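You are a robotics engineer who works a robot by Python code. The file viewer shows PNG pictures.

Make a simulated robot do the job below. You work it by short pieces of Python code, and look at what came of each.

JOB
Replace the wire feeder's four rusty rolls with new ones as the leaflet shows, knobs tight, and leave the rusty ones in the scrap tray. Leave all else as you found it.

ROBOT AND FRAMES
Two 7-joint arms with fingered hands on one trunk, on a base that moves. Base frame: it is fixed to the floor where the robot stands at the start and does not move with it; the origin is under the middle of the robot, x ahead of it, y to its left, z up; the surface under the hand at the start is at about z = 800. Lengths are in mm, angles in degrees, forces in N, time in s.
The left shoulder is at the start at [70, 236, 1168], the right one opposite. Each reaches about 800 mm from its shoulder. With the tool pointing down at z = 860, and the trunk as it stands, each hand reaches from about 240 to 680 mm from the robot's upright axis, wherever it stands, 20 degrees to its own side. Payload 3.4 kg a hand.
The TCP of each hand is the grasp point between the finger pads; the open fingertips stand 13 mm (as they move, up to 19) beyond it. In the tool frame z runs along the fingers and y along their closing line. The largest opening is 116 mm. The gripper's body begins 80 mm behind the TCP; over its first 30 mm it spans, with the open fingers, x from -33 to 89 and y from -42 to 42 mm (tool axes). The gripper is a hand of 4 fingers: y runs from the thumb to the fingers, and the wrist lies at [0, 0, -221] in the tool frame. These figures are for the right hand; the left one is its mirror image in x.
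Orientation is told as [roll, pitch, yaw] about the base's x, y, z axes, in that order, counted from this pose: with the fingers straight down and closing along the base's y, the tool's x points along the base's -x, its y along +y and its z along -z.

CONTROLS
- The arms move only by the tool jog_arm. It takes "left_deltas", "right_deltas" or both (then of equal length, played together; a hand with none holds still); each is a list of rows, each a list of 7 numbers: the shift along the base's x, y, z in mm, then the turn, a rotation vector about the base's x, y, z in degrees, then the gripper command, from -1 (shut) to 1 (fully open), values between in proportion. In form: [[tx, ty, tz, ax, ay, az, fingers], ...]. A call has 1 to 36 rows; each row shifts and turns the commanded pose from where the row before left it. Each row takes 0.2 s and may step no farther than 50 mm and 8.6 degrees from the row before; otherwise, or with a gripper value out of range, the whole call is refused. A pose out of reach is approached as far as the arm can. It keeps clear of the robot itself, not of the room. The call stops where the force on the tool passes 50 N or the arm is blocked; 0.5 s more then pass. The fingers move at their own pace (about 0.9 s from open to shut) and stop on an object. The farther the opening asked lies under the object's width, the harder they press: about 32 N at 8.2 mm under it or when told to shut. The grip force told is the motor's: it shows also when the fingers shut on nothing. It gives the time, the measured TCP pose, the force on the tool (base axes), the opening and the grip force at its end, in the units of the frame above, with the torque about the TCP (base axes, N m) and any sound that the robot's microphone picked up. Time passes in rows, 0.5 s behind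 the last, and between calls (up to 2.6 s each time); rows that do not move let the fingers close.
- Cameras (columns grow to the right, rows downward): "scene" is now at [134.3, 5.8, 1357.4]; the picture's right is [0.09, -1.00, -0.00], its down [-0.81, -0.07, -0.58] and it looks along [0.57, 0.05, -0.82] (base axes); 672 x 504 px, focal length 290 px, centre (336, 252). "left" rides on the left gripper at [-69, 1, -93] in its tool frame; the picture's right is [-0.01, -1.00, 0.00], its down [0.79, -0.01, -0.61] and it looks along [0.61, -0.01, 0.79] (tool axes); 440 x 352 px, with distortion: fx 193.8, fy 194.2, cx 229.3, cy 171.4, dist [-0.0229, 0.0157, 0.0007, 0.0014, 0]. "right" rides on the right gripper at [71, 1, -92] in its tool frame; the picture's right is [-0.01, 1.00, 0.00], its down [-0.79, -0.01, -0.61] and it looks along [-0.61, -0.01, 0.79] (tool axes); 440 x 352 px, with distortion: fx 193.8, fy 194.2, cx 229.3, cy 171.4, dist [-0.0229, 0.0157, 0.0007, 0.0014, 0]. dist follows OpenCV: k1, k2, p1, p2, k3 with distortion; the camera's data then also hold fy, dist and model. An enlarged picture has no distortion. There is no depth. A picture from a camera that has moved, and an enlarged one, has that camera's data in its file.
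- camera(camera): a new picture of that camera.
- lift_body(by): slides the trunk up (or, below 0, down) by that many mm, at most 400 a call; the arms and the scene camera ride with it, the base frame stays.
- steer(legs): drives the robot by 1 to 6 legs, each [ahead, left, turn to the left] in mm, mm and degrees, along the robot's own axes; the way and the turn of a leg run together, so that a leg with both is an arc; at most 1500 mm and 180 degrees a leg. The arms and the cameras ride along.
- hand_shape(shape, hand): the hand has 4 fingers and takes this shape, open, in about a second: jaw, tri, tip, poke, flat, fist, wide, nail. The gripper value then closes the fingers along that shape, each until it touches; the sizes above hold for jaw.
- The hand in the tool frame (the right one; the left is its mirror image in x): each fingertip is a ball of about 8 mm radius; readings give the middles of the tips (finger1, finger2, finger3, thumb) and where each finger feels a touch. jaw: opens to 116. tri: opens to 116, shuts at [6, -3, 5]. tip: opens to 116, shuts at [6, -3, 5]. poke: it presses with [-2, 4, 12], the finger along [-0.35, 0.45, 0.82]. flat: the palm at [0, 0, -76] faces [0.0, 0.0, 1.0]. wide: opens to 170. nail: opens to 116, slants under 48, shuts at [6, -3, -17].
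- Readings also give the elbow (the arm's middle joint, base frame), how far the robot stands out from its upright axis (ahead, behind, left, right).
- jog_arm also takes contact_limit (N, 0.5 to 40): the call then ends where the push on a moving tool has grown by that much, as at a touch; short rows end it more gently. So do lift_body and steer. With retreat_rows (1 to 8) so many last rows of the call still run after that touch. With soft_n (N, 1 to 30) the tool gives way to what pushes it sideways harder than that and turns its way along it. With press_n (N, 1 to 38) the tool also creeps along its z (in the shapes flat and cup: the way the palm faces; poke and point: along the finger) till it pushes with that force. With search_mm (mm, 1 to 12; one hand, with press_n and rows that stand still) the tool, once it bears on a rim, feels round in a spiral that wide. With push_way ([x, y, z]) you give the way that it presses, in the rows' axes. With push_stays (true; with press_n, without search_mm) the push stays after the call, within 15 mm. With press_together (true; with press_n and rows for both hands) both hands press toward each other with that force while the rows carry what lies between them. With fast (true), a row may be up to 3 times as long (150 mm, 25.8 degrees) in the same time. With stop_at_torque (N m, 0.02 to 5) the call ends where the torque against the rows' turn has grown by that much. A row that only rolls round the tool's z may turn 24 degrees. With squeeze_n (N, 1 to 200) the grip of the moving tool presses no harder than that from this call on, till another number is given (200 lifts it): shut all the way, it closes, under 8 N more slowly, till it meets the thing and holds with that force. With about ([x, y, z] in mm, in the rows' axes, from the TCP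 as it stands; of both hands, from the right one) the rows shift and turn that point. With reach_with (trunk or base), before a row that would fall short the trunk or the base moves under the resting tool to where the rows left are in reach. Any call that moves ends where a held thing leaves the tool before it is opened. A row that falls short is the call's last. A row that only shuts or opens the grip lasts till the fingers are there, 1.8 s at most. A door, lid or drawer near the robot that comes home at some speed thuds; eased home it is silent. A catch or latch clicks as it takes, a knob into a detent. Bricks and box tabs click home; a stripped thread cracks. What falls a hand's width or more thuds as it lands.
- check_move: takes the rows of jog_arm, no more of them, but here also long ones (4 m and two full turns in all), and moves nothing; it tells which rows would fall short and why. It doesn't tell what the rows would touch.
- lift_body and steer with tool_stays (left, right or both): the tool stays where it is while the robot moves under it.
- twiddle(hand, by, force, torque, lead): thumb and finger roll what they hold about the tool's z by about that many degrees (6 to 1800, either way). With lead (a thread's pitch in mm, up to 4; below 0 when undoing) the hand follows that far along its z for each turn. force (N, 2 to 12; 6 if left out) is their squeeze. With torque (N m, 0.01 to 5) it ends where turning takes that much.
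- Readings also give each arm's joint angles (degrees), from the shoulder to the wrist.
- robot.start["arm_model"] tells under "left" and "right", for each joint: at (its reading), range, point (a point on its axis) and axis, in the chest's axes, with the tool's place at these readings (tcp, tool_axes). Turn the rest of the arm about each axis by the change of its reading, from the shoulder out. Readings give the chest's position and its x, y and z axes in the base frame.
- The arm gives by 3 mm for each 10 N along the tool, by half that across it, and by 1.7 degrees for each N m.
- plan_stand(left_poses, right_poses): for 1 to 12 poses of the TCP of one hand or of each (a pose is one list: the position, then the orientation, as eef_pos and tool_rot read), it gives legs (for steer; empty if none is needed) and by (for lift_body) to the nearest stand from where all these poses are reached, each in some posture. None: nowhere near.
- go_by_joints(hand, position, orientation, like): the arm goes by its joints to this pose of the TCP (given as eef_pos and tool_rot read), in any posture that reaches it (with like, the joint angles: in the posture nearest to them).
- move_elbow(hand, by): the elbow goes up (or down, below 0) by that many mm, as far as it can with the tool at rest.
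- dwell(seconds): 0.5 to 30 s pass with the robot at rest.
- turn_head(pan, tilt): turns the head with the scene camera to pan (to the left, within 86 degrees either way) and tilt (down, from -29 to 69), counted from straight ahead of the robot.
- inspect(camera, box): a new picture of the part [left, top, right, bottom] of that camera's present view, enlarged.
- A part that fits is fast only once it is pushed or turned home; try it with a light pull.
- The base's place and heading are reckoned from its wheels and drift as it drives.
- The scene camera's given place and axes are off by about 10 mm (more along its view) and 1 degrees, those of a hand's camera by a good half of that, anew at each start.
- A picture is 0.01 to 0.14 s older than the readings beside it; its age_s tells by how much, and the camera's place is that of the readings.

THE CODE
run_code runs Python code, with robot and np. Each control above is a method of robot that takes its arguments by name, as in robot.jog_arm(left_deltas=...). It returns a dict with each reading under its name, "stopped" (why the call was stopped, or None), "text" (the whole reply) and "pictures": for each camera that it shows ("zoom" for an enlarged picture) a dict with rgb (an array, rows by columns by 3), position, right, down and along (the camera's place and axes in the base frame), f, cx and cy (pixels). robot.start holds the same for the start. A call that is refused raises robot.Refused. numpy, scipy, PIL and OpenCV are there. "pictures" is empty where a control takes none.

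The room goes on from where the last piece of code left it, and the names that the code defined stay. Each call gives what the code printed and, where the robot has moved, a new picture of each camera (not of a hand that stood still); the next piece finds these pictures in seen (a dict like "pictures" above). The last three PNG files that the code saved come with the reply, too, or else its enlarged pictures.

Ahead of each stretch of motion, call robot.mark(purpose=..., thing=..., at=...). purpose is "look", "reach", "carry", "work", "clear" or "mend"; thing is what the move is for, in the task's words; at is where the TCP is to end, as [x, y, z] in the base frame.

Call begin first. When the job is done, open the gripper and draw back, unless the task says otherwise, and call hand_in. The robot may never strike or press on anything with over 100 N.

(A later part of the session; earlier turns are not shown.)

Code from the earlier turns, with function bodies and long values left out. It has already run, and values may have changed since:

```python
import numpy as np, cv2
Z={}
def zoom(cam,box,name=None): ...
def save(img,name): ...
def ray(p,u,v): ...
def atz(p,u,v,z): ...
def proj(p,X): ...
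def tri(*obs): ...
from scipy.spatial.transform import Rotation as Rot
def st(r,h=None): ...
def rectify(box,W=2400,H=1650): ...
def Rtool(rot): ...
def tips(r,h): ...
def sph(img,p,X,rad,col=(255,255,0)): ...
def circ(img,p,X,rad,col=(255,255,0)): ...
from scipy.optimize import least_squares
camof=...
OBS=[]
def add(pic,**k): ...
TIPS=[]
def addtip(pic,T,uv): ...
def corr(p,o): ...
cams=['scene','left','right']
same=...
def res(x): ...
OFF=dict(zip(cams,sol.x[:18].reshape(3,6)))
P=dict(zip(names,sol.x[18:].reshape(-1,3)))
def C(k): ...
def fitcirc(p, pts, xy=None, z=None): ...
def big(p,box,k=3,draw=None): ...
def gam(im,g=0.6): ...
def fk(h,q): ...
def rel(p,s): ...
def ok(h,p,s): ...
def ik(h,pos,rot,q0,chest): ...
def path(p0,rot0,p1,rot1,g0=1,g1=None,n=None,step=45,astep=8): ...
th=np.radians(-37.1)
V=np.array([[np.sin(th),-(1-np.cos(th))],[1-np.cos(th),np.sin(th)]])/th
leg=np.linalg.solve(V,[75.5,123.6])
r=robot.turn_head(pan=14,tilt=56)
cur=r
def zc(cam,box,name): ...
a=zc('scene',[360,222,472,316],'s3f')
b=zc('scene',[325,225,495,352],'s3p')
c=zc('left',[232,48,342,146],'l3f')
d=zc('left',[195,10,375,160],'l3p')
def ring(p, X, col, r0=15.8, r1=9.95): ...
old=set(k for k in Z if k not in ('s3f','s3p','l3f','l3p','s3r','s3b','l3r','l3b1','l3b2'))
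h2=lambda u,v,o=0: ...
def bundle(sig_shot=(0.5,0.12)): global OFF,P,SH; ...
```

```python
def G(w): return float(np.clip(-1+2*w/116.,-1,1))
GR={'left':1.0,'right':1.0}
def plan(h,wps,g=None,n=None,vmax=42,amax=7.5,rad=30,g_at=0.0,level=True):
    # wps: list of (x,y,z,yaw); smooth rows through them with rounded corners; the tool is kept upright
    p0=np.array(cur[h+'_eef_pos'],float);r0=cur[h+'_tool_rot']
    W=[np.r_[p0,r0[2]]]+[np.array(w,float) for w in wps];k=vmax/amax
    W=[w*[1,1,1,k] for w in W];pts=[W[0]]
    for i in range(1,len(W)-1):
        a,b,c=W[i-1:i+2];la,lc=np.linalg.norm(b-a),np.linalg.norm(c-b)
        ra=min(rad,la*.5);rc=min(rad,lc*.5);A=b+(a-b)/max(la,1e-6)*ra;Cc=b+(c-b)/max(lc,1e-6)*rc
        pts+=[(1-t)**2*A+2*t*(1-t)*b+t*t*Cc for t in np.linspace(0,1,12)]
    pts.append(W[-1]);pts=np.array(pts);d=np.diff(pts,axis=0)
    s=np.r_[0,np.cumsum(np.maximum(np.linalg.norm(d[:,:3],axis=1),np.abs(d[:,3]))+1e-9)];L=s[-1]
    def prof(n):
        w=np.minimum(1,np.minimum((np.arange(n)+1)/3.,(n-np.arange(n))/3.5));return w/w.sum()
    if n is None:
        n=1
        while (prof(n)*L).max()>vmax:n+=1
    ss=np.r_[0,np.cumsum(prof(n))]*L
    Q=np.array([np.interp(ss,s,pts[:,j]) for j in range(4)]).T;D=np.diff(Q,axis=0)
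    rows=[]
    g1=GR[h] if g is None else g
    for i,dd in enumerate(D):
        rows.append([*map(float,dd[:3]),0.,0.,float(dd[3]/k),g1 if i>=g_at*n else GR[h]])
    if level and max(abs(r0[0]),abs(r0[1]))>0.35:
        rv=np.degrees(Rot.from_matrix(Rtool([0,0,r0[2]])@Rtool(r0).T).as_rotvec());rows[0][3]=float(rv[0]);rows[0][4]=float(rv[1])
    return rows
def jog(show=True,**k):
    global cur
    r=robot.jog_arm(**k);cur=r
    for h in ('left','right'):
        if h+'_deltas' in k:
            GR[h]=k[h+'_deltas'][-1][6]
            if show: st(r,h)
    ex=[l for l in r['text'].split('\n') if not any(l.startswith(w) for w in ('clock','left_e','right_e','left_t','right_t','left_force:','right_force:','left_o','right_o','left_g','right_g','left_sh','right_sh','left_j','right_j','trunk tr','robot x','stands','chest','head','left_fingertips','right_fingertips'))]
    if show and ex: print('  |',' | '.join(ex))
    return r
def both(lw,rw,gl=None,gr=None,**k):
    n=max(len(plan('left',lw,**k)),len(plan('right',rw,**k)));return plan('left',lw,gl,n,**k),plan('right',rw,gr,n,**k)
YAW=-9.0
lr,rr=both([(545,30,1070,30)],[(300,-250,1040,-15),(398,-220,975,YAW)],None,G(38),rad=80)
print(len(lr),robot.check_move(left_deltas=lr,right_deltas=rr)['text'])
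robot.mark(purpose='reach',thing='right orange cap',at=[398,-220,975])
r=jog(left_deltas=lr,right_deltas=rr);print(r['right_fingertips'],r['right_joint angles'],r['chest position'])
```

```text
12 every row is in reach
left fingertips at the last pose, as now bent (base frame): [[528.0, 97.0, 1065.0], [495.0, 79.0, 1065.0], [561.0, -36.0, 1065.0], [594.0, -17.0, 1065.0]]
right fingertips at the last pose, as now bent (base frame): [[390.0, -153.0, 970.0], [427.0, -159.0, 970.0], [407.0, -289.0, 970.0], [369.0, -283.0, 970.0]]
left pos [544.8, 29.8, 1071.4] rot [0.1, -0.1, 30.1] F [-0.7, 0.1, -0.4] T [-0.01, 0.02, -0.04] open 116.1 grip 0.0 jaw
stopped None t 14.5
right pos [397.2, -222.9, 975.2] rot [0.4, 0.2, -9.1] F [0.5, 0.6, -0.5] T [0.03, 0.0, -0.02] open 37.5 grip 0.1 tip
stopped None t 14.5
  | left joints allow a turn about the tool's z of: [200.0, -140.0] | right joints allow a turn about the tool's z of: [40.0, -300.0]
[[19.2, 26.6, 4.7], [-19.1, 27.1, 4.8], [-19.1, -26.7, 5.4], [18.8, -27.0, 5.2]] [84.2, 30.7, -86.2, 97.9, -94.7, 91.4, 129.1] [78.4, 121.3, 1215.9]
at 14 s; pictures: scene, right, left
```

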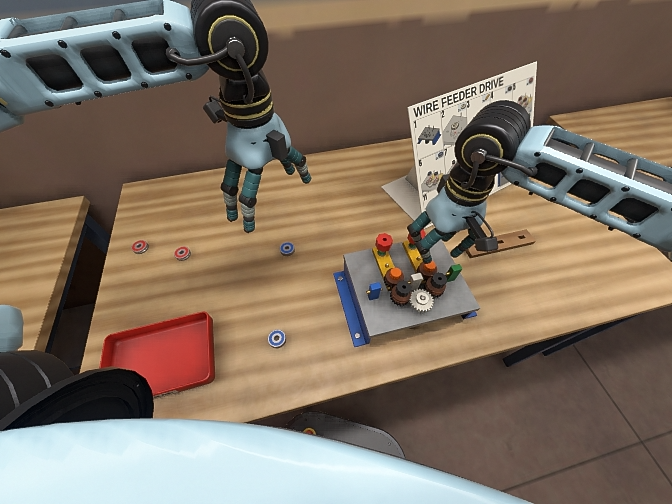

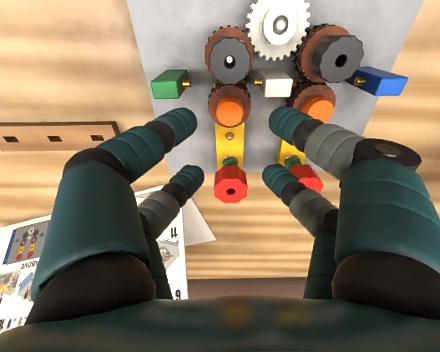

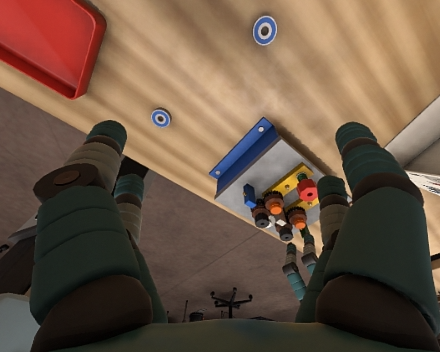

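```python
c4=cur
a=zc('right',[185,0,295,88],'r4a');b=zc('right',[265,0,375,88],'r4b');c=zc('right',[175,78,335,206],'r4c');d=zc('right',[140,60,250,148],'r4d')
up=lambda im,k=2:cv2.resize(im,None,fx=k,fy=k,interpolation=cv2.INTER_CUBIC)
save(np.vstack([np.hstack([up(gam(a['rgb'],.8))[:700],up(gam(b['rgb'],.8))[:700]]),np.hstack([up(c['rgb'])[:700],up(d['rgb'])[:700]])]),'t1.png')
e=zc('scene',[380,190,500,300],'s4');im=gam(e['rgb'],.7)
for X in tips(cur,'right'): sph(im,C('s4'),X,8)
save(up(im),'t2.png')
f=zc('left',[245,175,345,300],'l4');im=gam(f['rgb'],.7)
for X in tips(cur,'right'): sph(im,C('l4'),X,8)
save(up(im,3),'t3.png')
```

```text
at 14 s; pictures: t1.png, t2.png, t3.png
```

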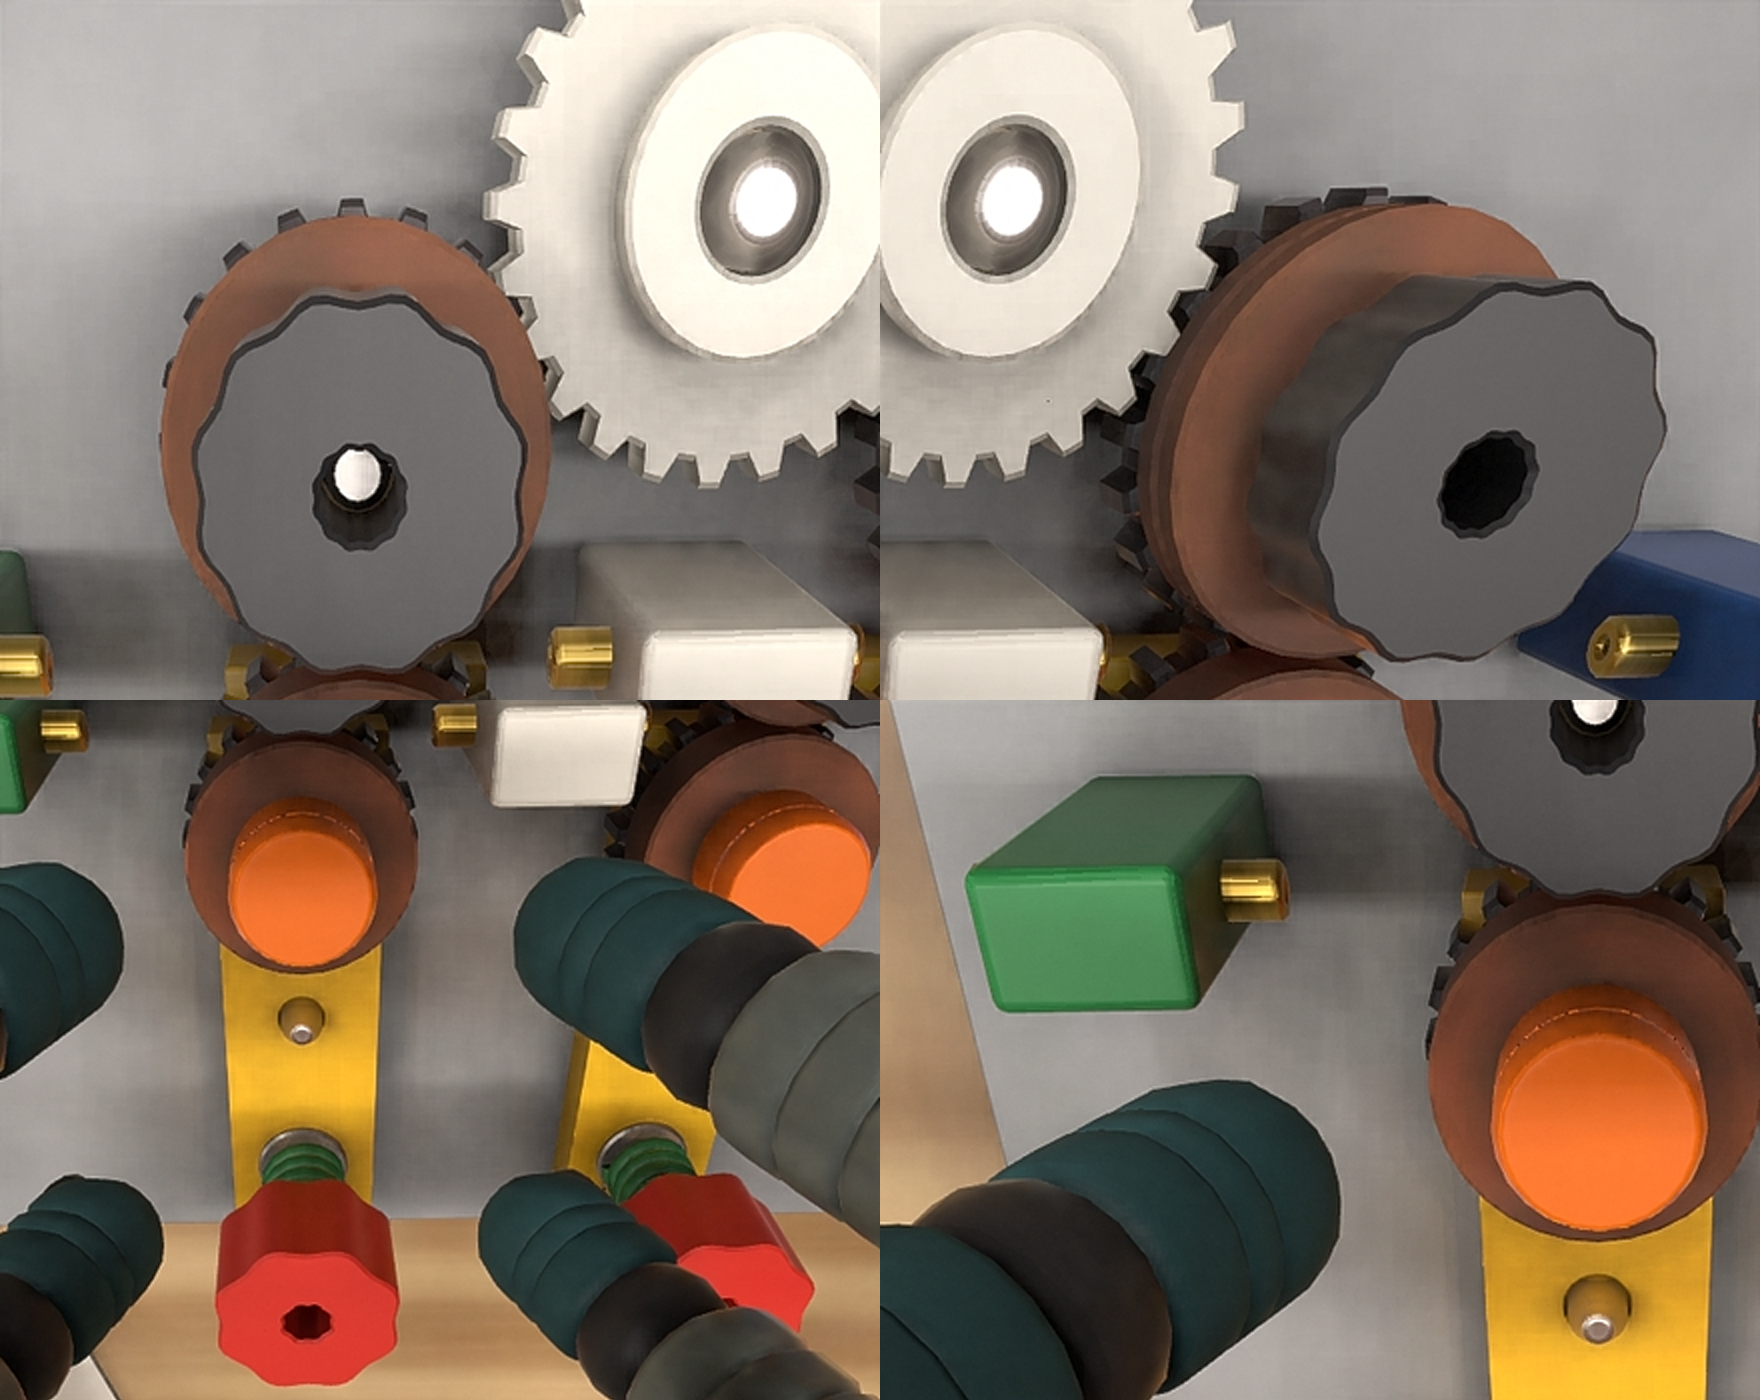

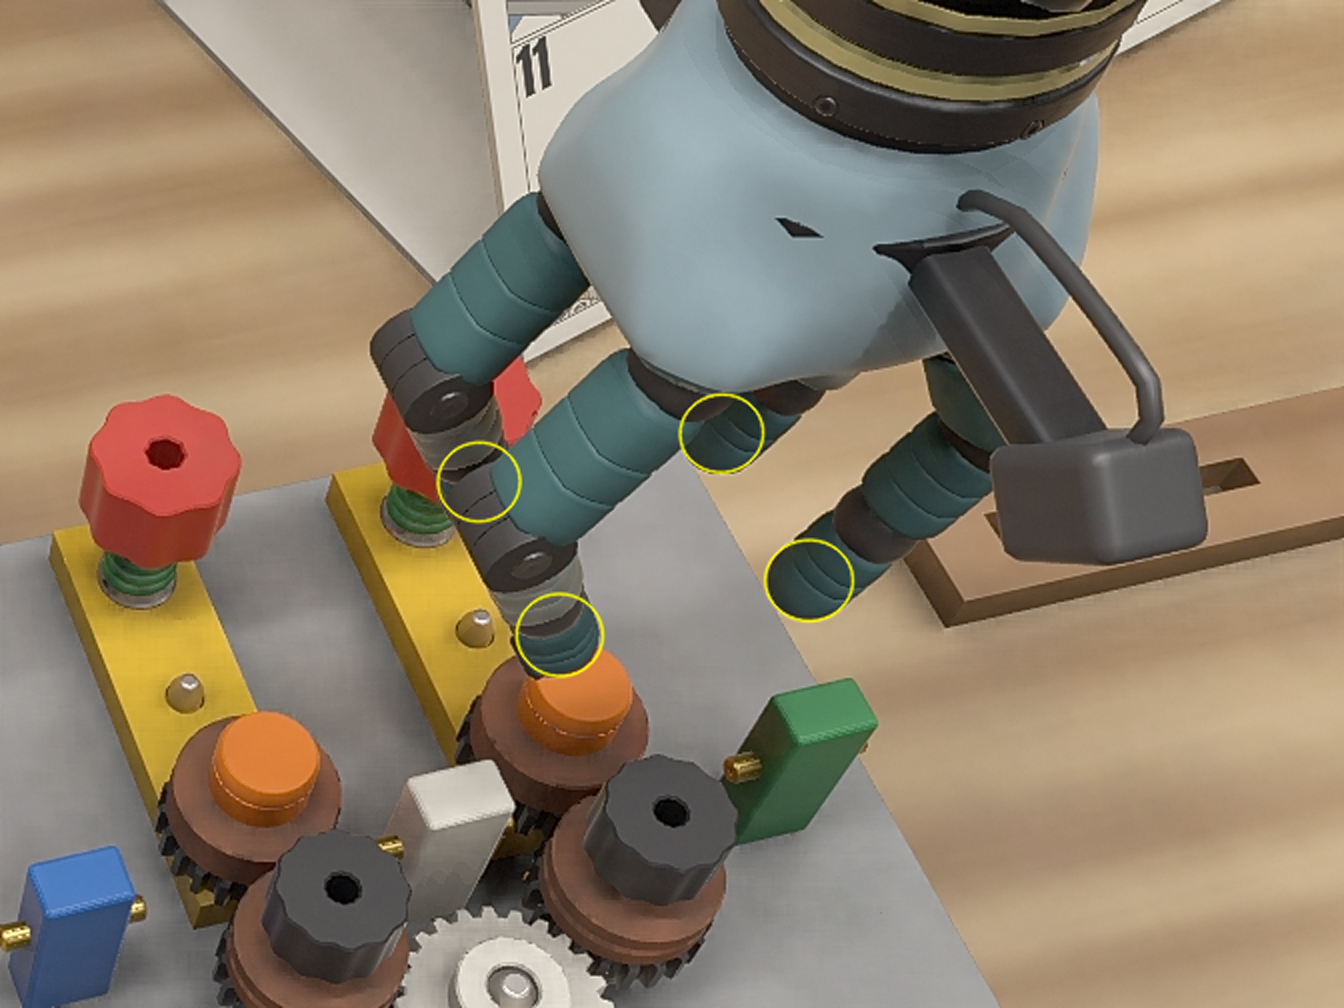

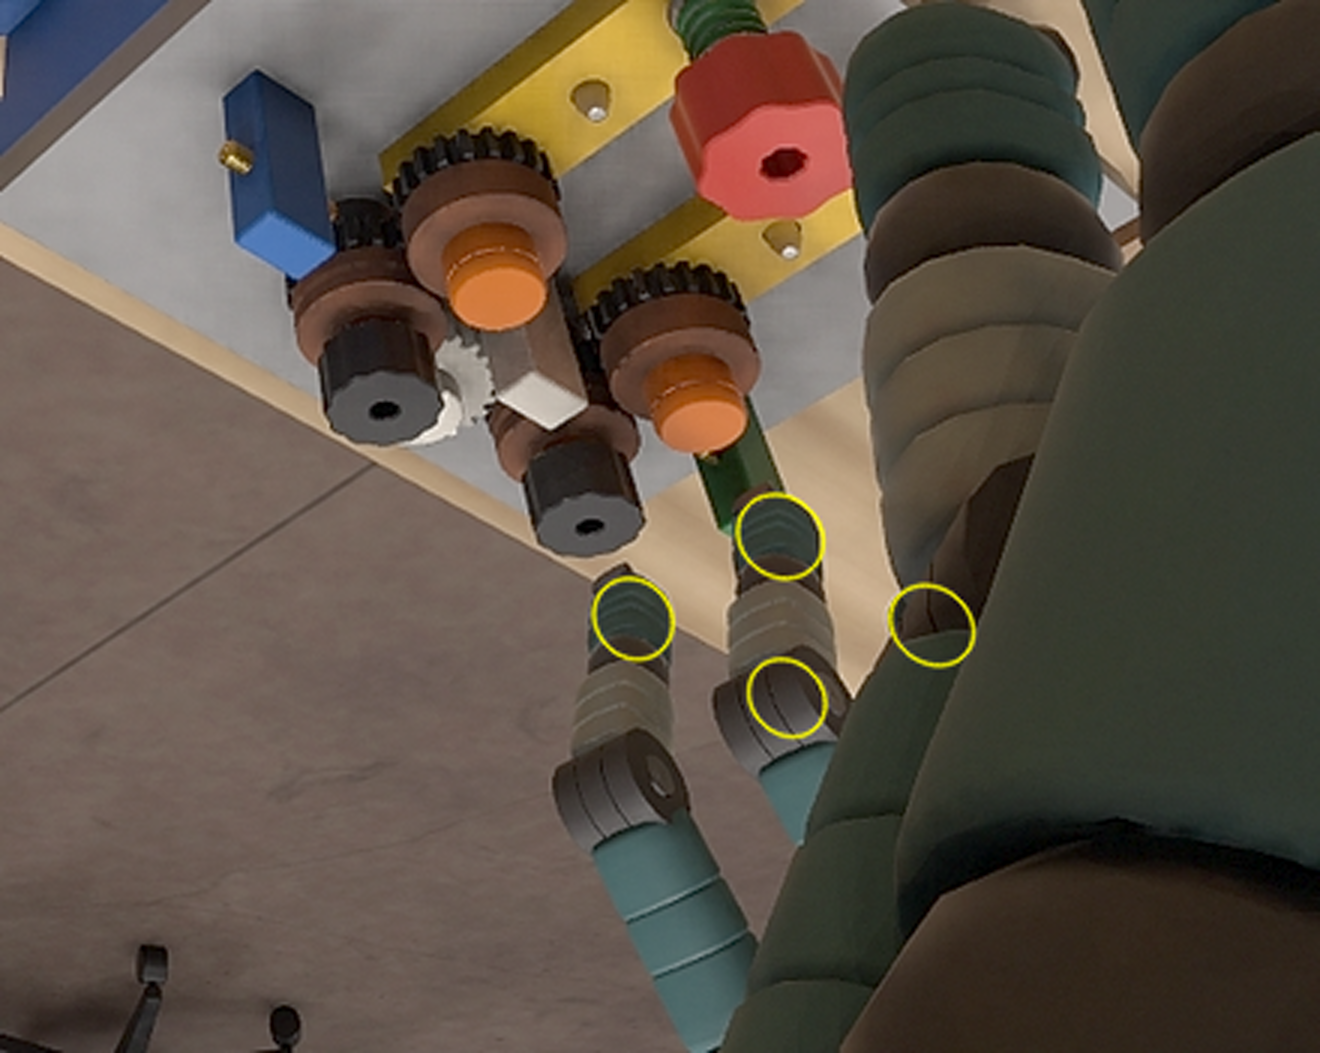

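```python
hk=lambda u,v,k=2:((u+.5)/k-.5,(v+.5)/k-.5)
OBS[:]=[o for o in OBS if not (o[0]=='lfeed0' and o[1]=='cFR')]
add('r4a',blkR=hk(360,497));add('r4b',blkL=hk(607,484));add('r4c',pivR=hk(302,335),redR=hk(307,622));add('r4d',orR=hk(719,437),pivR=hk(718,627))
add('s4',redL=hk(165,454),blkL=hk(343,887),blkR=hk(671,812),orL=hk(266,751),pivL=hk(186,685),pivR=hk(481,621))
add('l4',blkL=hk(383,410,3),blkR=hk(590,526,3),orL=hk(497,297,3),orR=hk(700,422,3),redL=hk(783,163,3),pivL=hk(598,113,3),pivR=hk(790,252,3))
tr=tips(c4,'right');addtip('s4',tr,hk(810,579));addtip('s4',tr,hk(557,635));addtip('l4',tr,hk(631,619,3));addtip('l4',tr,hk(777,538,3))
bundle()
ims=[]
for k in ('r4c','r4d'):
    q=big(C(k),[0,0,440,350],2)
    for X in tr: sph(q['rgb'],q,X,8)
    for n,rr_ in (('orR',11),('blkR',13.5),('redR',16),('orL',11)): circ(q['rgb'],q,P[n],rr_,(0,255,255))
    ims.append(q['rgb'])
save(np.hstack(ims),'t1.png')
```

```text
{'scene': array([-4.6 ,  2.72, -6.22,  0.37,  0.01,  0.14]), 'left': array([-0.5 , -0.3 ,  1.5 , -0.07, -0.11,  0.02]), 'right': array([-1.13,  6.88,  4.24, -0.16,  0.17,  0.38])} [ 0.09  1.45 -0.08] rms 1.30053035128089 max 8.5055699976719
[[ 0.05  0.32 -0.16 -0.03  0.05  0.1 ]
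 [ 0.11  0.08  0.04  0.   -0.   -0.02]
 [-0.05  0.06  0.01 -0.05 -0.05 -0.03]
 [-0.12 -0.3  -0.    0.19 -0.03 -0.02]
 [-0.01  0.26  0.33 -0.27  0.01  0.06]
 [ 0.11  0.2   0.11 -0.02  0.03 -0.01]
 [-0.12  0.06  0.07  0.04  0.01  0.04]
 [ 0.01 -0.16 -0.42 -0.01 -0.03 -0.06]
 [ 0.08  0.03  0.26 -0.02 -0.    0.03]
 [ 0.    0.07  0.01 -0.    0.02 -0.02]]
b1 [620.94  16.38 811.09]
b2 [411.62 105.49 811.11]
bFL [489.46 -72.32 809.79]
bNL [351.16 -50.46 809.8 ]
blkL [ 367.52 -146.44  925.73]
blkR [ 356.28 -217.56  925.67]
cFL [512.3  -89.34 867.61]
cFR [ 475.56 -316.29  867.89]
cNL [324.72 -59.72 867.59]
cNR [ 289.1  -286.52  867.55]
orL [ 404.99 -152.18  916.74]
orR [ 393.62 -222.93  916.59]
pivL [ 441.37 -157.92  886.73]
pivR [ 430.13 -229.4   886.75]
r1 [774.5  358.07 811.1 ]
r2 [711.47 261.39 811.09]
redL [ 475.25 -163.43  930.63]
redR [ 463.83 -234.76  930.55]
[-1.17 -0.16  0.14  0.08  1.62 -1.42 -0.26  0.75  0.03 -0.94  0.2   0.05
 -0.35 -0.71 -1.37  0.26  0.38 -1.43  0.31 -0.3   0.05 -0.39  0.1   0.09
 -0.37 -0.02  0.03 -0.18  0.12 -0.08  0.39 -0.35]
at 14 s; pictures: t1.png
```

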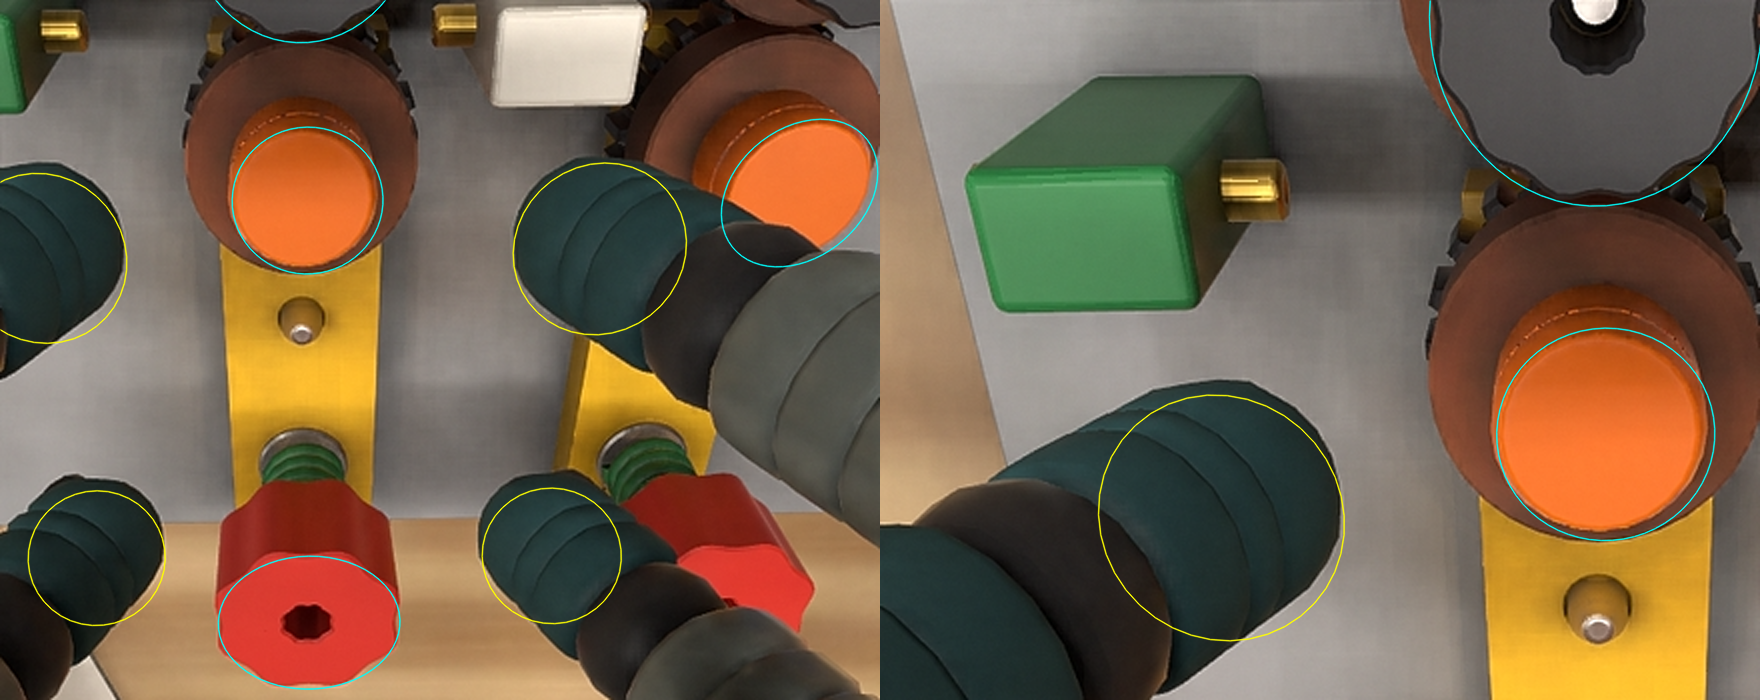

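```python
O=(P['blkL']+P['blkR'])/2;O[2]=0;U=P['blkL']-P['blkR'];U[2]=0;U/=np.linalg.norm(U);V=np.array([U[1],-U[0],0]);EZ=np.array([0,0,1.])
YAW=float(np.degrees(np.arctan2(V[1],V[0])));print(O,YAW)
W=lambda u,v,z:O+u*U+v*V+z*EZ
uvz=lambda X:np.array([(X-O)@U,(X-O)@V,X[2]])
for n in ['blkL','blkR','orL','orR','pivL','pivR','redL','redR']:print(n,uvz(P[n]))
A,B_,Cc,S4=C('r4a'),C('r4b'),C('r4c'),C('s3f')
X,e=tri((A,*hk(762,200)),(S4,366,408));print('hub top',uvz(X),e);hz=X[2]
print('hub R',[np.linalg.norm(atz(A,*hk(*p),hz)-X).round(1) for p in [(630,215),(740,357),(790,25)]])
X,e=tri((A,*hk(767,201)),(S4,368,405));print('gear pin',uvz(X),e)
X,e=tri((Cc,*hk(492,105)),(S4,301,284));print('white far right top',uvz(X),e);gz=X[2]
for p in [(500,7),(643,3),(632,105),(492,105)]:print(uvz(atz(Cc,*hk(*p),gz)))
print('knob R',[np.linalg.norm(atz(A,*hk(*p),925.2)[:2]-atz(A,*hk(360,497),925.7)[:2]).round(1) for p in [(192,470),(200,510),(197,560),(529,470),(520,510),(523,560),(320,287),(360,296),(400,288)]])
print('roll top',fitcirc(A,[hk(*p) for p in [(162,430),(360,217),(551,430),(200,590),(520,580)]],xy=P['blkR'][:2]))
for z in (908,911,914,917):print('shaft tip',z,uvz(atz(A,*hk(358,475),z)),np.linalg.norm(atz(A,*hk(335,475),z)-atz(A,*hk(381,475),z)))
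Rt=Rtool(c4['right_tool_rot']);tp=np.array(c4['right_eef_pos'])
def onx(p,uv,x):
    o,d=ray(p,*uv);o=(o-tp)@Rt;d=d@Rt;return o+d*(x-o[0])/d[0]
print('DIP',onx(C('r4d'),hk(165,590),19),onx(C('s4'),hk(875,522),19),'PIP',onx(C('s4'),hk(528,562),29),onx(C('l4'),hk(660,780,3),9))
```

```text
[ 361.9 -182.     0. ] -8.9815374831883
blkL [ 36.     0.   925.73]
blkR [-36.    -0.   925.67]
orL [ 36.19  37.91 916.74]
orR [-35.48  37.72 916.59]
pivL [ 36.19  74.74 886.73]
pivR [-36.17  74.8  886.75]
redL [ 36.03 109.07 930.63]
redR [-36.2  108.92 930.55]
hub top [  0.1  -19.17 898.79] [0.04, 0.04]
hub R [np.float64(11.6), np.float64(11.5), np.float64(11.6)]
gear pin [ -0.01 -19.15 901.22] [0.0, 0.0]
white far right top [ -2.89  36.88 885.6 ] [3.52, 3.52]
[ -4.27  18.31 885.6 ]
[ 18.31  18.12 885.6 ]
[ 19.32  33.8  885.6 ]
[ -4.1   33.37 885.6 ]
knob R [np.float64(13.7), np.float64(13.1), np.float64(14.4), np.float64(13.8), np.float64(13.2), np.float64(14.4), np.float64(14.3), np.float64(13.4), np.float64(14.2)]
roll top (array([ 903.56,   18.36,  355.85, -217.16]), array([-0.3,  0.2, -0.1,  0. ,  0.2]))
shaft tip 908 [-35.83   0.12 908.  ] 4.178620618263203
shaft tip 911 [-35.86  -0.26 911.  ] 4.099612861764681
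shaft tip 914 [-35.88  -0.64 914.  ] 4.020605105266178
shaft tip 917 [-35.91  -1.01 917.  ] 3.9415973487676284
DIP [ 19.   -35.98  -5.31] [ 19.   -34.75 -11.92] PIP [ 29.    50.05 -41.68] [  9.    49.18 -40.4 ]
at 14 s; pictures: none, as the robot has not moved
```

```python
def tgt(X,yaw,xoff=19,dz=5):
    # TCP that puts the point between the finger pair at tool x=xoff (ball centres) on X
    Rt=Rtool([0,0,yaw]);return [*(np.array(X)-Rt@np.array([xoff,0,dz])),yaw]
def pinch(h,xoff=19,r=None):
    r=r or cur;T=tips(r,h);ft=np.array(r[h+'_fingertips']);return T[np.sign(ft[:,0])==np.sign(xoff)].mean(0) if xoff else T.mean(0)
capR=W(-35.9,37.9,911.5);capL=W(36.1,37.9,911.5)
robot.mark(purpose='reach',thing='right orange cap',at=tgt(capR,YAW)[:3])
r=jog(right_deltas=plan('right',[tgt(capR+[0,0,35],YAW),tgt(capR+[0,0,14],YAW)],G(32),vmax=25))
print(uvz(pinch('right')))
r=jog(right_deltas=plan('right',[tgt(capR,YAW)],vmax=5),contact_limit=5)
print(uvz(pinch('right')),r['right_fingertips'])
p=zc('right',[160,70,300,182],'tmp')
```

```text
right pos [413.4, -225.9, 930.6] rot [-0.4, -0.1, -9.1] F [0.2, -0.9, 0.7] T [0.04, -0.01, -0.03] open 31.3 grip 0.1 tip
stopped None t 15.6
  | right joints allow a turn about the tool's z of: [40.0, -290.0]
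[-35.32  38.64 925.32]
right pos [412.8, -224.7, 916.3] rot [0.0, -0.1, -9.1] F [0.4, 0.2, -0.5] T [-0.01, 0.0, 0.01] open 31.3 grip 0.0 tip
stopped None t 17.0
  | right joints allow a turn about the tool's z of: [50.0, -290.0]
[-34.19  37.86 911.02] [[19.0, 23.5, 5.3], [-19.9, 24.2, 5.4], [-18.5, -23.7, 4.5], [19.2, -23.5, 5.2]]
at 17 s; pictures: scene, right, 304_zoom.png
```

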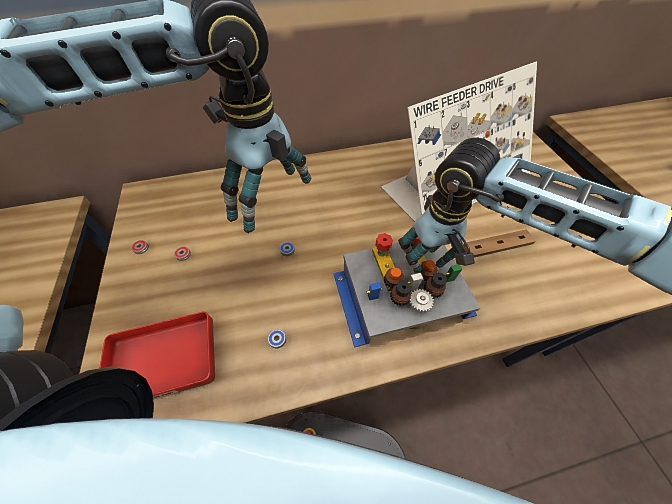

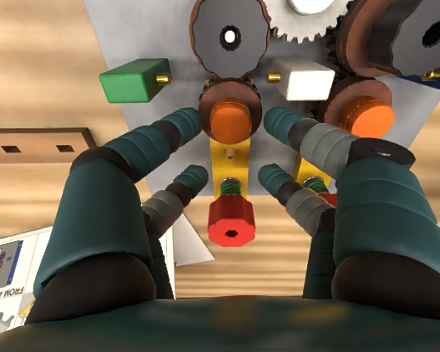

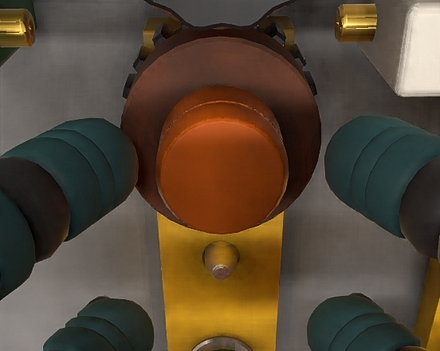

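```python
d=capR-pinch('right')
robot.mark(purpose='work',thing='right orange cap',at=tgt(capR+[0,0,25],YAW)[:3])
r=jog(right_deltas=[[*d,0,0,0,G(26)],[0,0,0,0,0,0,G(13)],[0,0,0,0,0,0,G(13)]],squeeze_n=25)
print(uvz(pinch('right')),r['right_fingertips'])
p=zc('right',[160,70,300,182],'tmp')
```

```text
right pos [413.0, -228.5, 917.5] rot [0.0, -0.2, -9.1] F [2.2, -0.4, 0.2] T [-0.01, -0.01, -0.01] open 15.7 grip 13.4 tip
stopped None t 18.7
  | left_mean force: [0.17, 0.12, -0.09] | right_mean force: [2.26, -0.17, 0.1] | right joints allow a turn about the tool's z of: [50.0, -290.0]
[-36.91  38.85 914.18] [[19.3, 17.0, 2.8], [-18.6, 5.5, 0.5], [-18.9, -5.8, 0.5], [18.5, -15.0, 3.7]]
at 19 s; pictures: scene, right, 307_zoom.png
```

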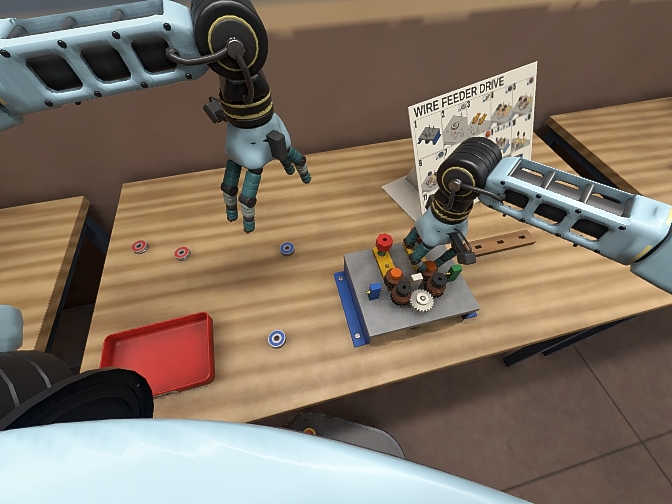

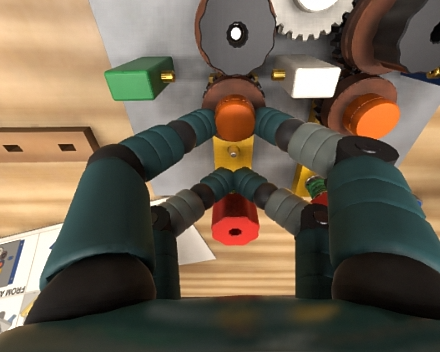

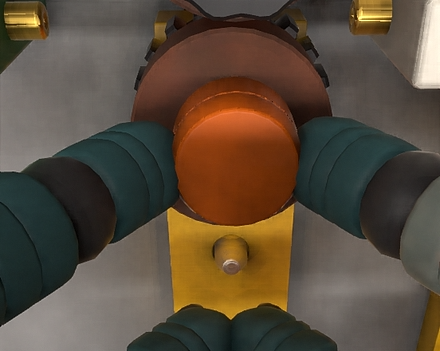

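```python
print(cur['text'])
r=jog(right_deltas=[[0,0.5,2,0,0,0,G(13)]]+[[0,0,z,0,0,0,G(13)] for z in (2,3,4,5,5,4)],contact_limit=25)
print(uvz(pinch('right')),r['right_fingertips'])
p=zc('right',[160,50,320,178],'tmp')
```

```text
clock: 18.7
left_eef_pos: [545.2, 29.9, 1071.3]
left_tool_rot: [0.1, 0.0, 30.1]
left_force: [0.1, -0.1, -0.2]
left_mean force: [0.17, 0.12, -0.09]
left_torque: [-0.01, -0.03, 0.0]
left_opening: 116.1
left_gripper_force: 0.0
left_shape: jaw
left_fingertips: [[-19.1, 65.9, 5.1], [18.9, 66.1, 4.3], [19.4, -65.4, 4.4], [-19.0, -66.4, 4.8]]
left_joint angles: [111.5, 55.6, -100.5, 113.1, -76.2, 92.0, 33.6]
left_elbow: [531.7, 337.2, 1275.8]
right_eef_pos: [413.0, -228.5, 917.5]
right_tool_rot: [0.0, -0.2, -9.1]
right_force: [2.2, -0.4, 0.2]
right_mean force: [2.26, -0.17, 0.1]
right_torque: [-0.01, -0.01, -0.01]
right_opening: 15.7
right_gripper_force: 13.4
right_shape: tip
right_fingertips: [[19.3, 17.0, 2.8], [-18.6, 5.5, 0.5], [-18.9, -5.8, 0.5], [18.5, -15.0, 3.7]]
right_touch: [[19.9, 11.8, 4.9], -, -, [18.7, -10.1, 3.9]]
right_joint angles: [79.2, 27.7, -89.6, 91.8, -99.8, 85.4, 126.5]
right_elbow: [126.4, -340.6, 1168.7]
right joints allow a turn about the tool's z of: [50.0, -290.0]
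trunk travel left (down, up): [-725.0, 215.0]
robot x, y, heading: [72.3, 119.9, -36.8]
stands out: [530.0, 263.0, 514.0, 398.0]
chest position: [78.0, 121.1, 1216.8]
chest axes: [[0.7984, -0.6022, -0.0034], [0.6022, 0.7984, -0.0008], [0.0032, -0.0014, 1.0]]
head pan, tilt: [14.0, 56.0]
right pos [413.3, -227.3, 941.2] rot [0.0, -0.1, -9.1] F [-0.3, 0.3, 0.0] T [0.02, 0.02, 0.01] open 15.5 grip 4.6 tip
stopped None t 20.9
  | right joints allow a turn about the tool's z of: [40.0, -290.0] | heard: pop
[-35.63  39.06 936.67] [[19.1, 17.1, 5.3], [-19.0, 8.6, 3.4], [-18.9, -9.0, 2.1], [18.5, -15.0, 3.7]]
at 21 s; pictures: scene, right, 310_zoom.png
```

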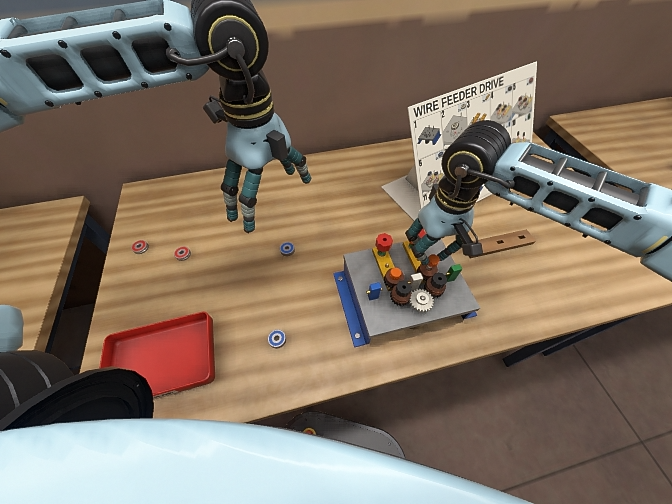

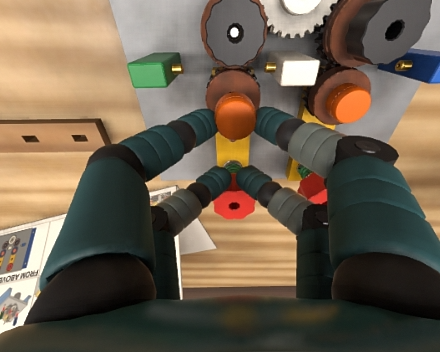

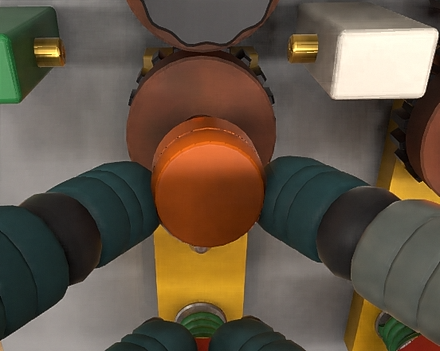

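```python
PK={'capR':W(-207,15,0),'capL':W(-207,-62,0),'knob':W(-280,-10,0)}
def at(X,z): return np.array([X[0],X[1],z])
robot.mark(purpose='carry',thing='right orange cap',at=tgt(at(PK['capR'],809),YAW)[:3])
rows=plan('right',[tgt(W(-45,36,955),YAW),tgt(W(-195,15,950),YAW),tgt(at(PK['capR'],822),YAW)],rad=45)
print(len(rows),robot.check_move(right_deltas=rows)['text'][:80])
r=jog(right_deltas=rows)
r=jog(right_deltas=[[0,0,-z,0,0,0,GR['right']] for z in (4,3,2,2,1.5,1.5,1.5,1.5,1.5)],contact_limit=2.5)
print(uvz(pinch('right')),r['right_fingertips'],r.get('right_touch'))
p=zc('right',[160,50,320,178],'tmp')
```

```text
10 every row is in reach
right fingertips at the last pose, as now bent (base frame
right pos [360.5, -390.4, 825.8] rot [0.1, -0.1, -8.4] F [0.8, 0.5, -0.6] T [0.0, -0.05, -0.01] open 15.4 grip 4.1 tip
stopped None t 24.1
  | right joints allow a turn about the tool's z of: [70.0, -270.0]
right pos [363.0, -390.4, 814.3] rot [0.1, -0.1, -8.5] F [0.2, 0.8, 0.2] T [-0.01, 0.01, -0.02] open 15.6 grip 4.1 tip
stopped stopped in row 8 (right hand): the force on the tool changed by as much as was asked; the commanded pose now lies on the row's line, as far along as the tool got t 26.3
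  | right joints allow a turn about the tool's z of: [70.0, -270.0] | stopped in row 8 (right hand): the force on the tool changed by as much as was asked; the commanded pose now lies on the row's line, as far along as the tool got
[-205.03   14.68  809.97] [[18.8, 16.3, 4.1], [-19.4, 9.6, 2.6], [-19.3, -10.9, 2.2], [19.1, -14.7, 4.5]] [[20.8, 11.7, 4.6], None, None, [20.1, -10.6, 3.5]]
at 26 s; pictures: scene, right, 315_zoom.png
```

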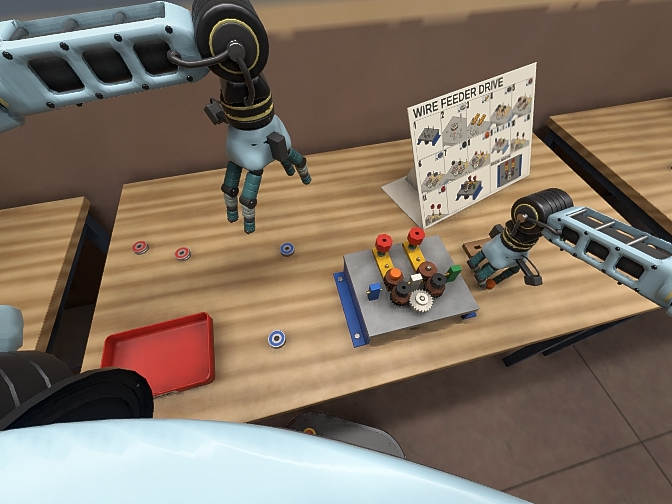

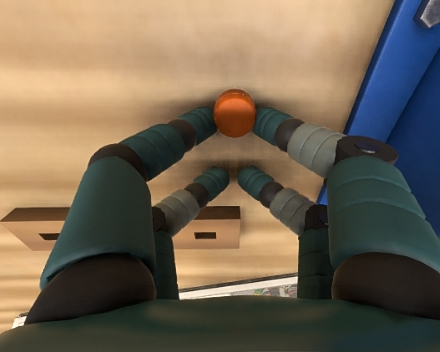

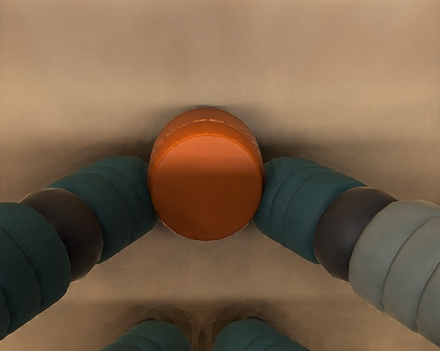

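```python
rc=robot.camera(camera='right');print([k for k in rc.keys()])
POSE={'capR_park':(list(cur['right_eef_pos']),list(cur['right_tool_rot']))}
robot.mark(purpose='clear',thing='right orange cap',at=tgt(W(-205,15,850),YAW)[:3])
r=jog(right_deltas=[[0,0,0,0,0,0,G(33)]],show=False)
robot.mark(purpose='reach',thing='left orange cap',at=tgt(capL,YAW)[:3])
rows=plan('right',[tgt(W(-200,18,958),YAW),tgt(capL+[0,0,47],YAW),tgt(capL+[0,0,13],YAW)],rad=35)
print(len(rows),robot.check_move(right_deltas=rows)['text'][:60])
r=jog(right_deltas=rows)
print(uvz(pinch('right')))
p=zc('right',[160,50,320,178],'tmp')
print(p['position'],seen['right']['position'])
```

```text
['stopped', 'text', 'taken', 'pictures']
12 every row is in reach
right fingertips at the last pose, as 
right pos [422.6, -154.8, 929.8] rot [0.1, -0.1, -9.0] F [0.3, -0.2, 0.7] T [-0.02, 0.0, 0.04] open 32.9 grip 0.1 tip
stopped None t 31.2
  | right joints allow a turn about the tool's z of: [50.0, -300.0]
[ 35.66  36.52 925.37]
[ 355.1 -143.6 1022.7] [ 294.3 -379.7  904.8]
at 31 s; pictures: scene, right, 321_zoom.png
```

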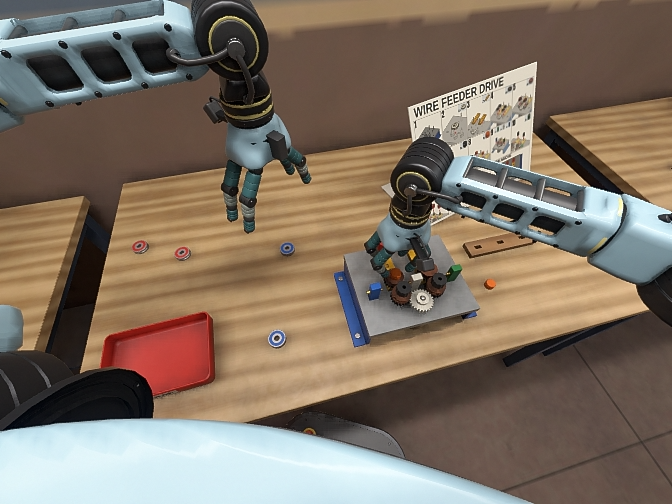

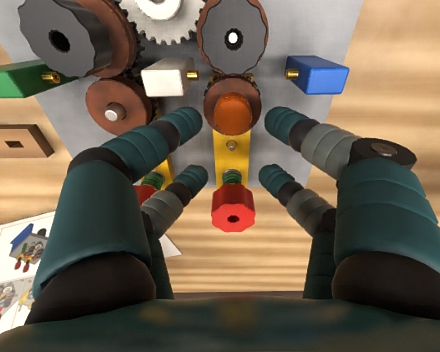

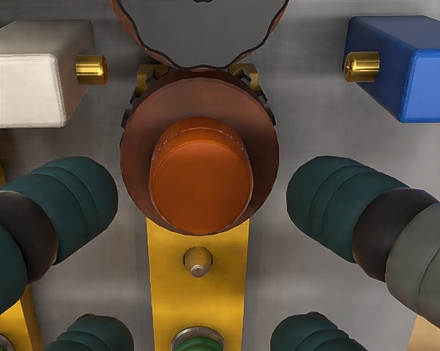

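```python
p=zc('right',[70,75,160,147],'r5pin');save(up(p['rgb']),'t1.png')
capL=W(36.1,37.9,910.8)
r=jog(right_deltas=plan('right',[tgt(capL,YAW)],vmax=5),contact_limit=5);print(uvz(pinch('right')))
robot.mark(purpose='work',thing='left orange cap',at=tgt(capL+[0,0,25],YAW)[:3])
r=jog(right_deltas=[[0,0,0,0,0,0,G(8)]],squeeze_n=25);print(uvz(pinch('right')),r['right_fingertips'],r.get('right_touch'))
POSE['capL_on']=(list(cur['right_eef_pos']),list(cur['right_tool_rot']))
r=jog(right_deltas=[[0,0,z,0,0,0,G(8)] for z in (2,2,3,4,5,5,4)],contact_limit=25)
print(uvz(pinch('right')),r['right_fingertips'],r.get('right_touch'))
```

```text
right pos [424.5, -157.1, 916.5] rot [0.1, -0.1, -9.0] F [-0.7, -0.3, 0.1] T [-0.03, -0.01, -0.02] open 32.9 grip 0.0 tip
stopped None t 32.6
  | right joints allow a turn about the tool's z of: [40.0, -300.0]
[ 33.68  38.76 912.07]
right pos [424.9, -154.5, 915.6] rot [0.2, -0.1, -9.0] F [0.4, -0.5, 2.1] T [0.1, 0.01, -0.02] open 17.3 grip 25.5 tip
stopped None t 33.5
  | left_mean force: [-0.19, 0.09, -0.18] | right_mean force: [-0.08, 0.42, 1.75] | right joints allow a turn about the tool's z of: [40.0, -300.0]
[ 37.02  39.55 910.82] [[19.2, 16.4, 5.2], [-18.7, 6.3, -0.2], [-19.7, -4.7, -0.4], [17.6, -16.4, 4.3]] [[19.2, 16.7, 12.0], None, None, [19.3, -17.1, 12.2]]
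right pos [426.2, -154.8, 939.1] rot [0.1, -0.2, -9.0] F [0.3, -1.1, -0.4] T [0.03, -0.03, -0.02] open 17.2 grip 25.5 tip
stopped None t 35.4
  | right joints allow a turn about the tool's z of: [50.0, -300.0] | heard: pop
[ 36.92  40.89 934.29] [[19.2, 16.4, 5.2], [-18.7, 6.3, -0.2], [-19.7, -4.7, -0.4], [17.6, -16.4, 4.3]] [[19.6, 17.9, 12.2], None, None, [18.8, -16.7, 12.2]]
at 35 s; pictures: scene, right, t1.png
```

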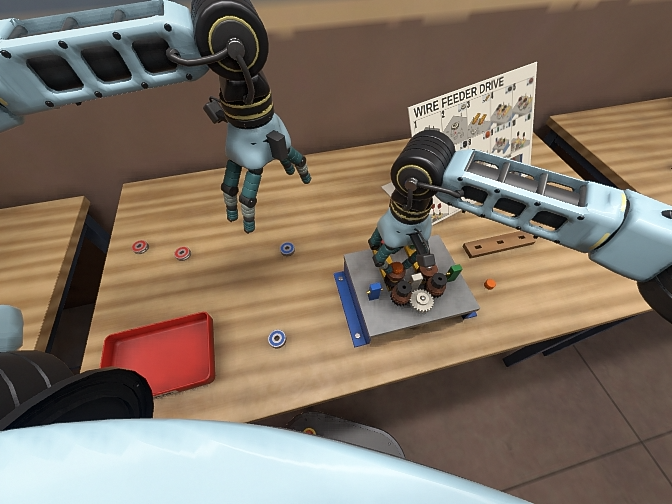

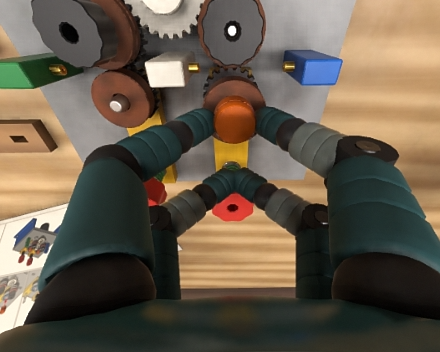

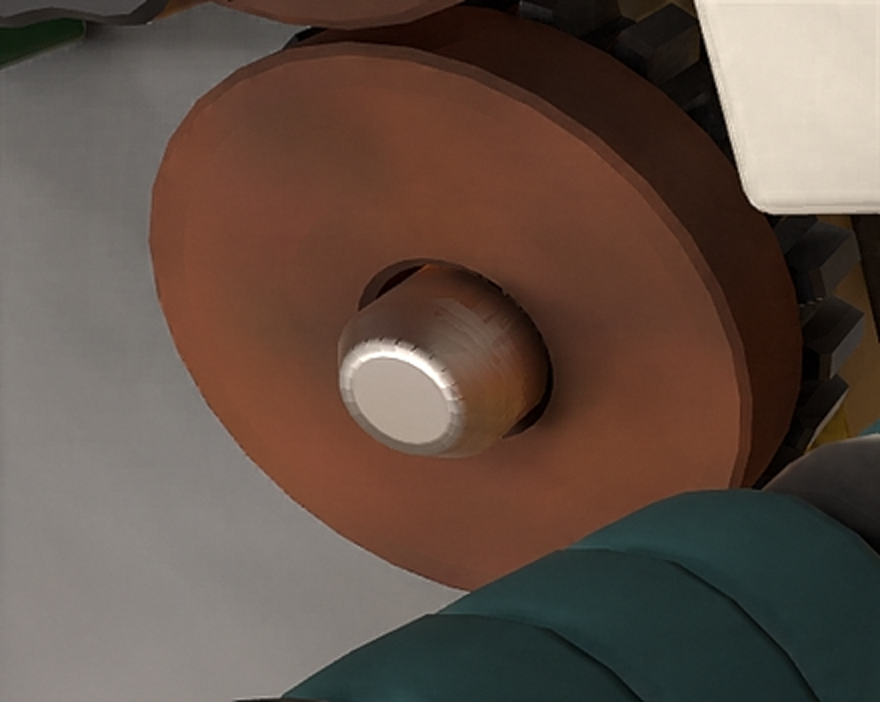

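```python
p=zc('right',[175,50,295,146],'t');a=up(gam(p['rgb'],.7))
p=zc('left',[245,180,325,250],'t');b=up(gam(p['rgb'],.7))
save(np.hstack([a[:700],b[:700]]),'t1.png')
p=zc('scene',[360,235,445,320],'t');save(up(gam(p['rgb'],.7)),'t2.png')
```

```text
at 35 s; pictures: t1.png, t2.png
```

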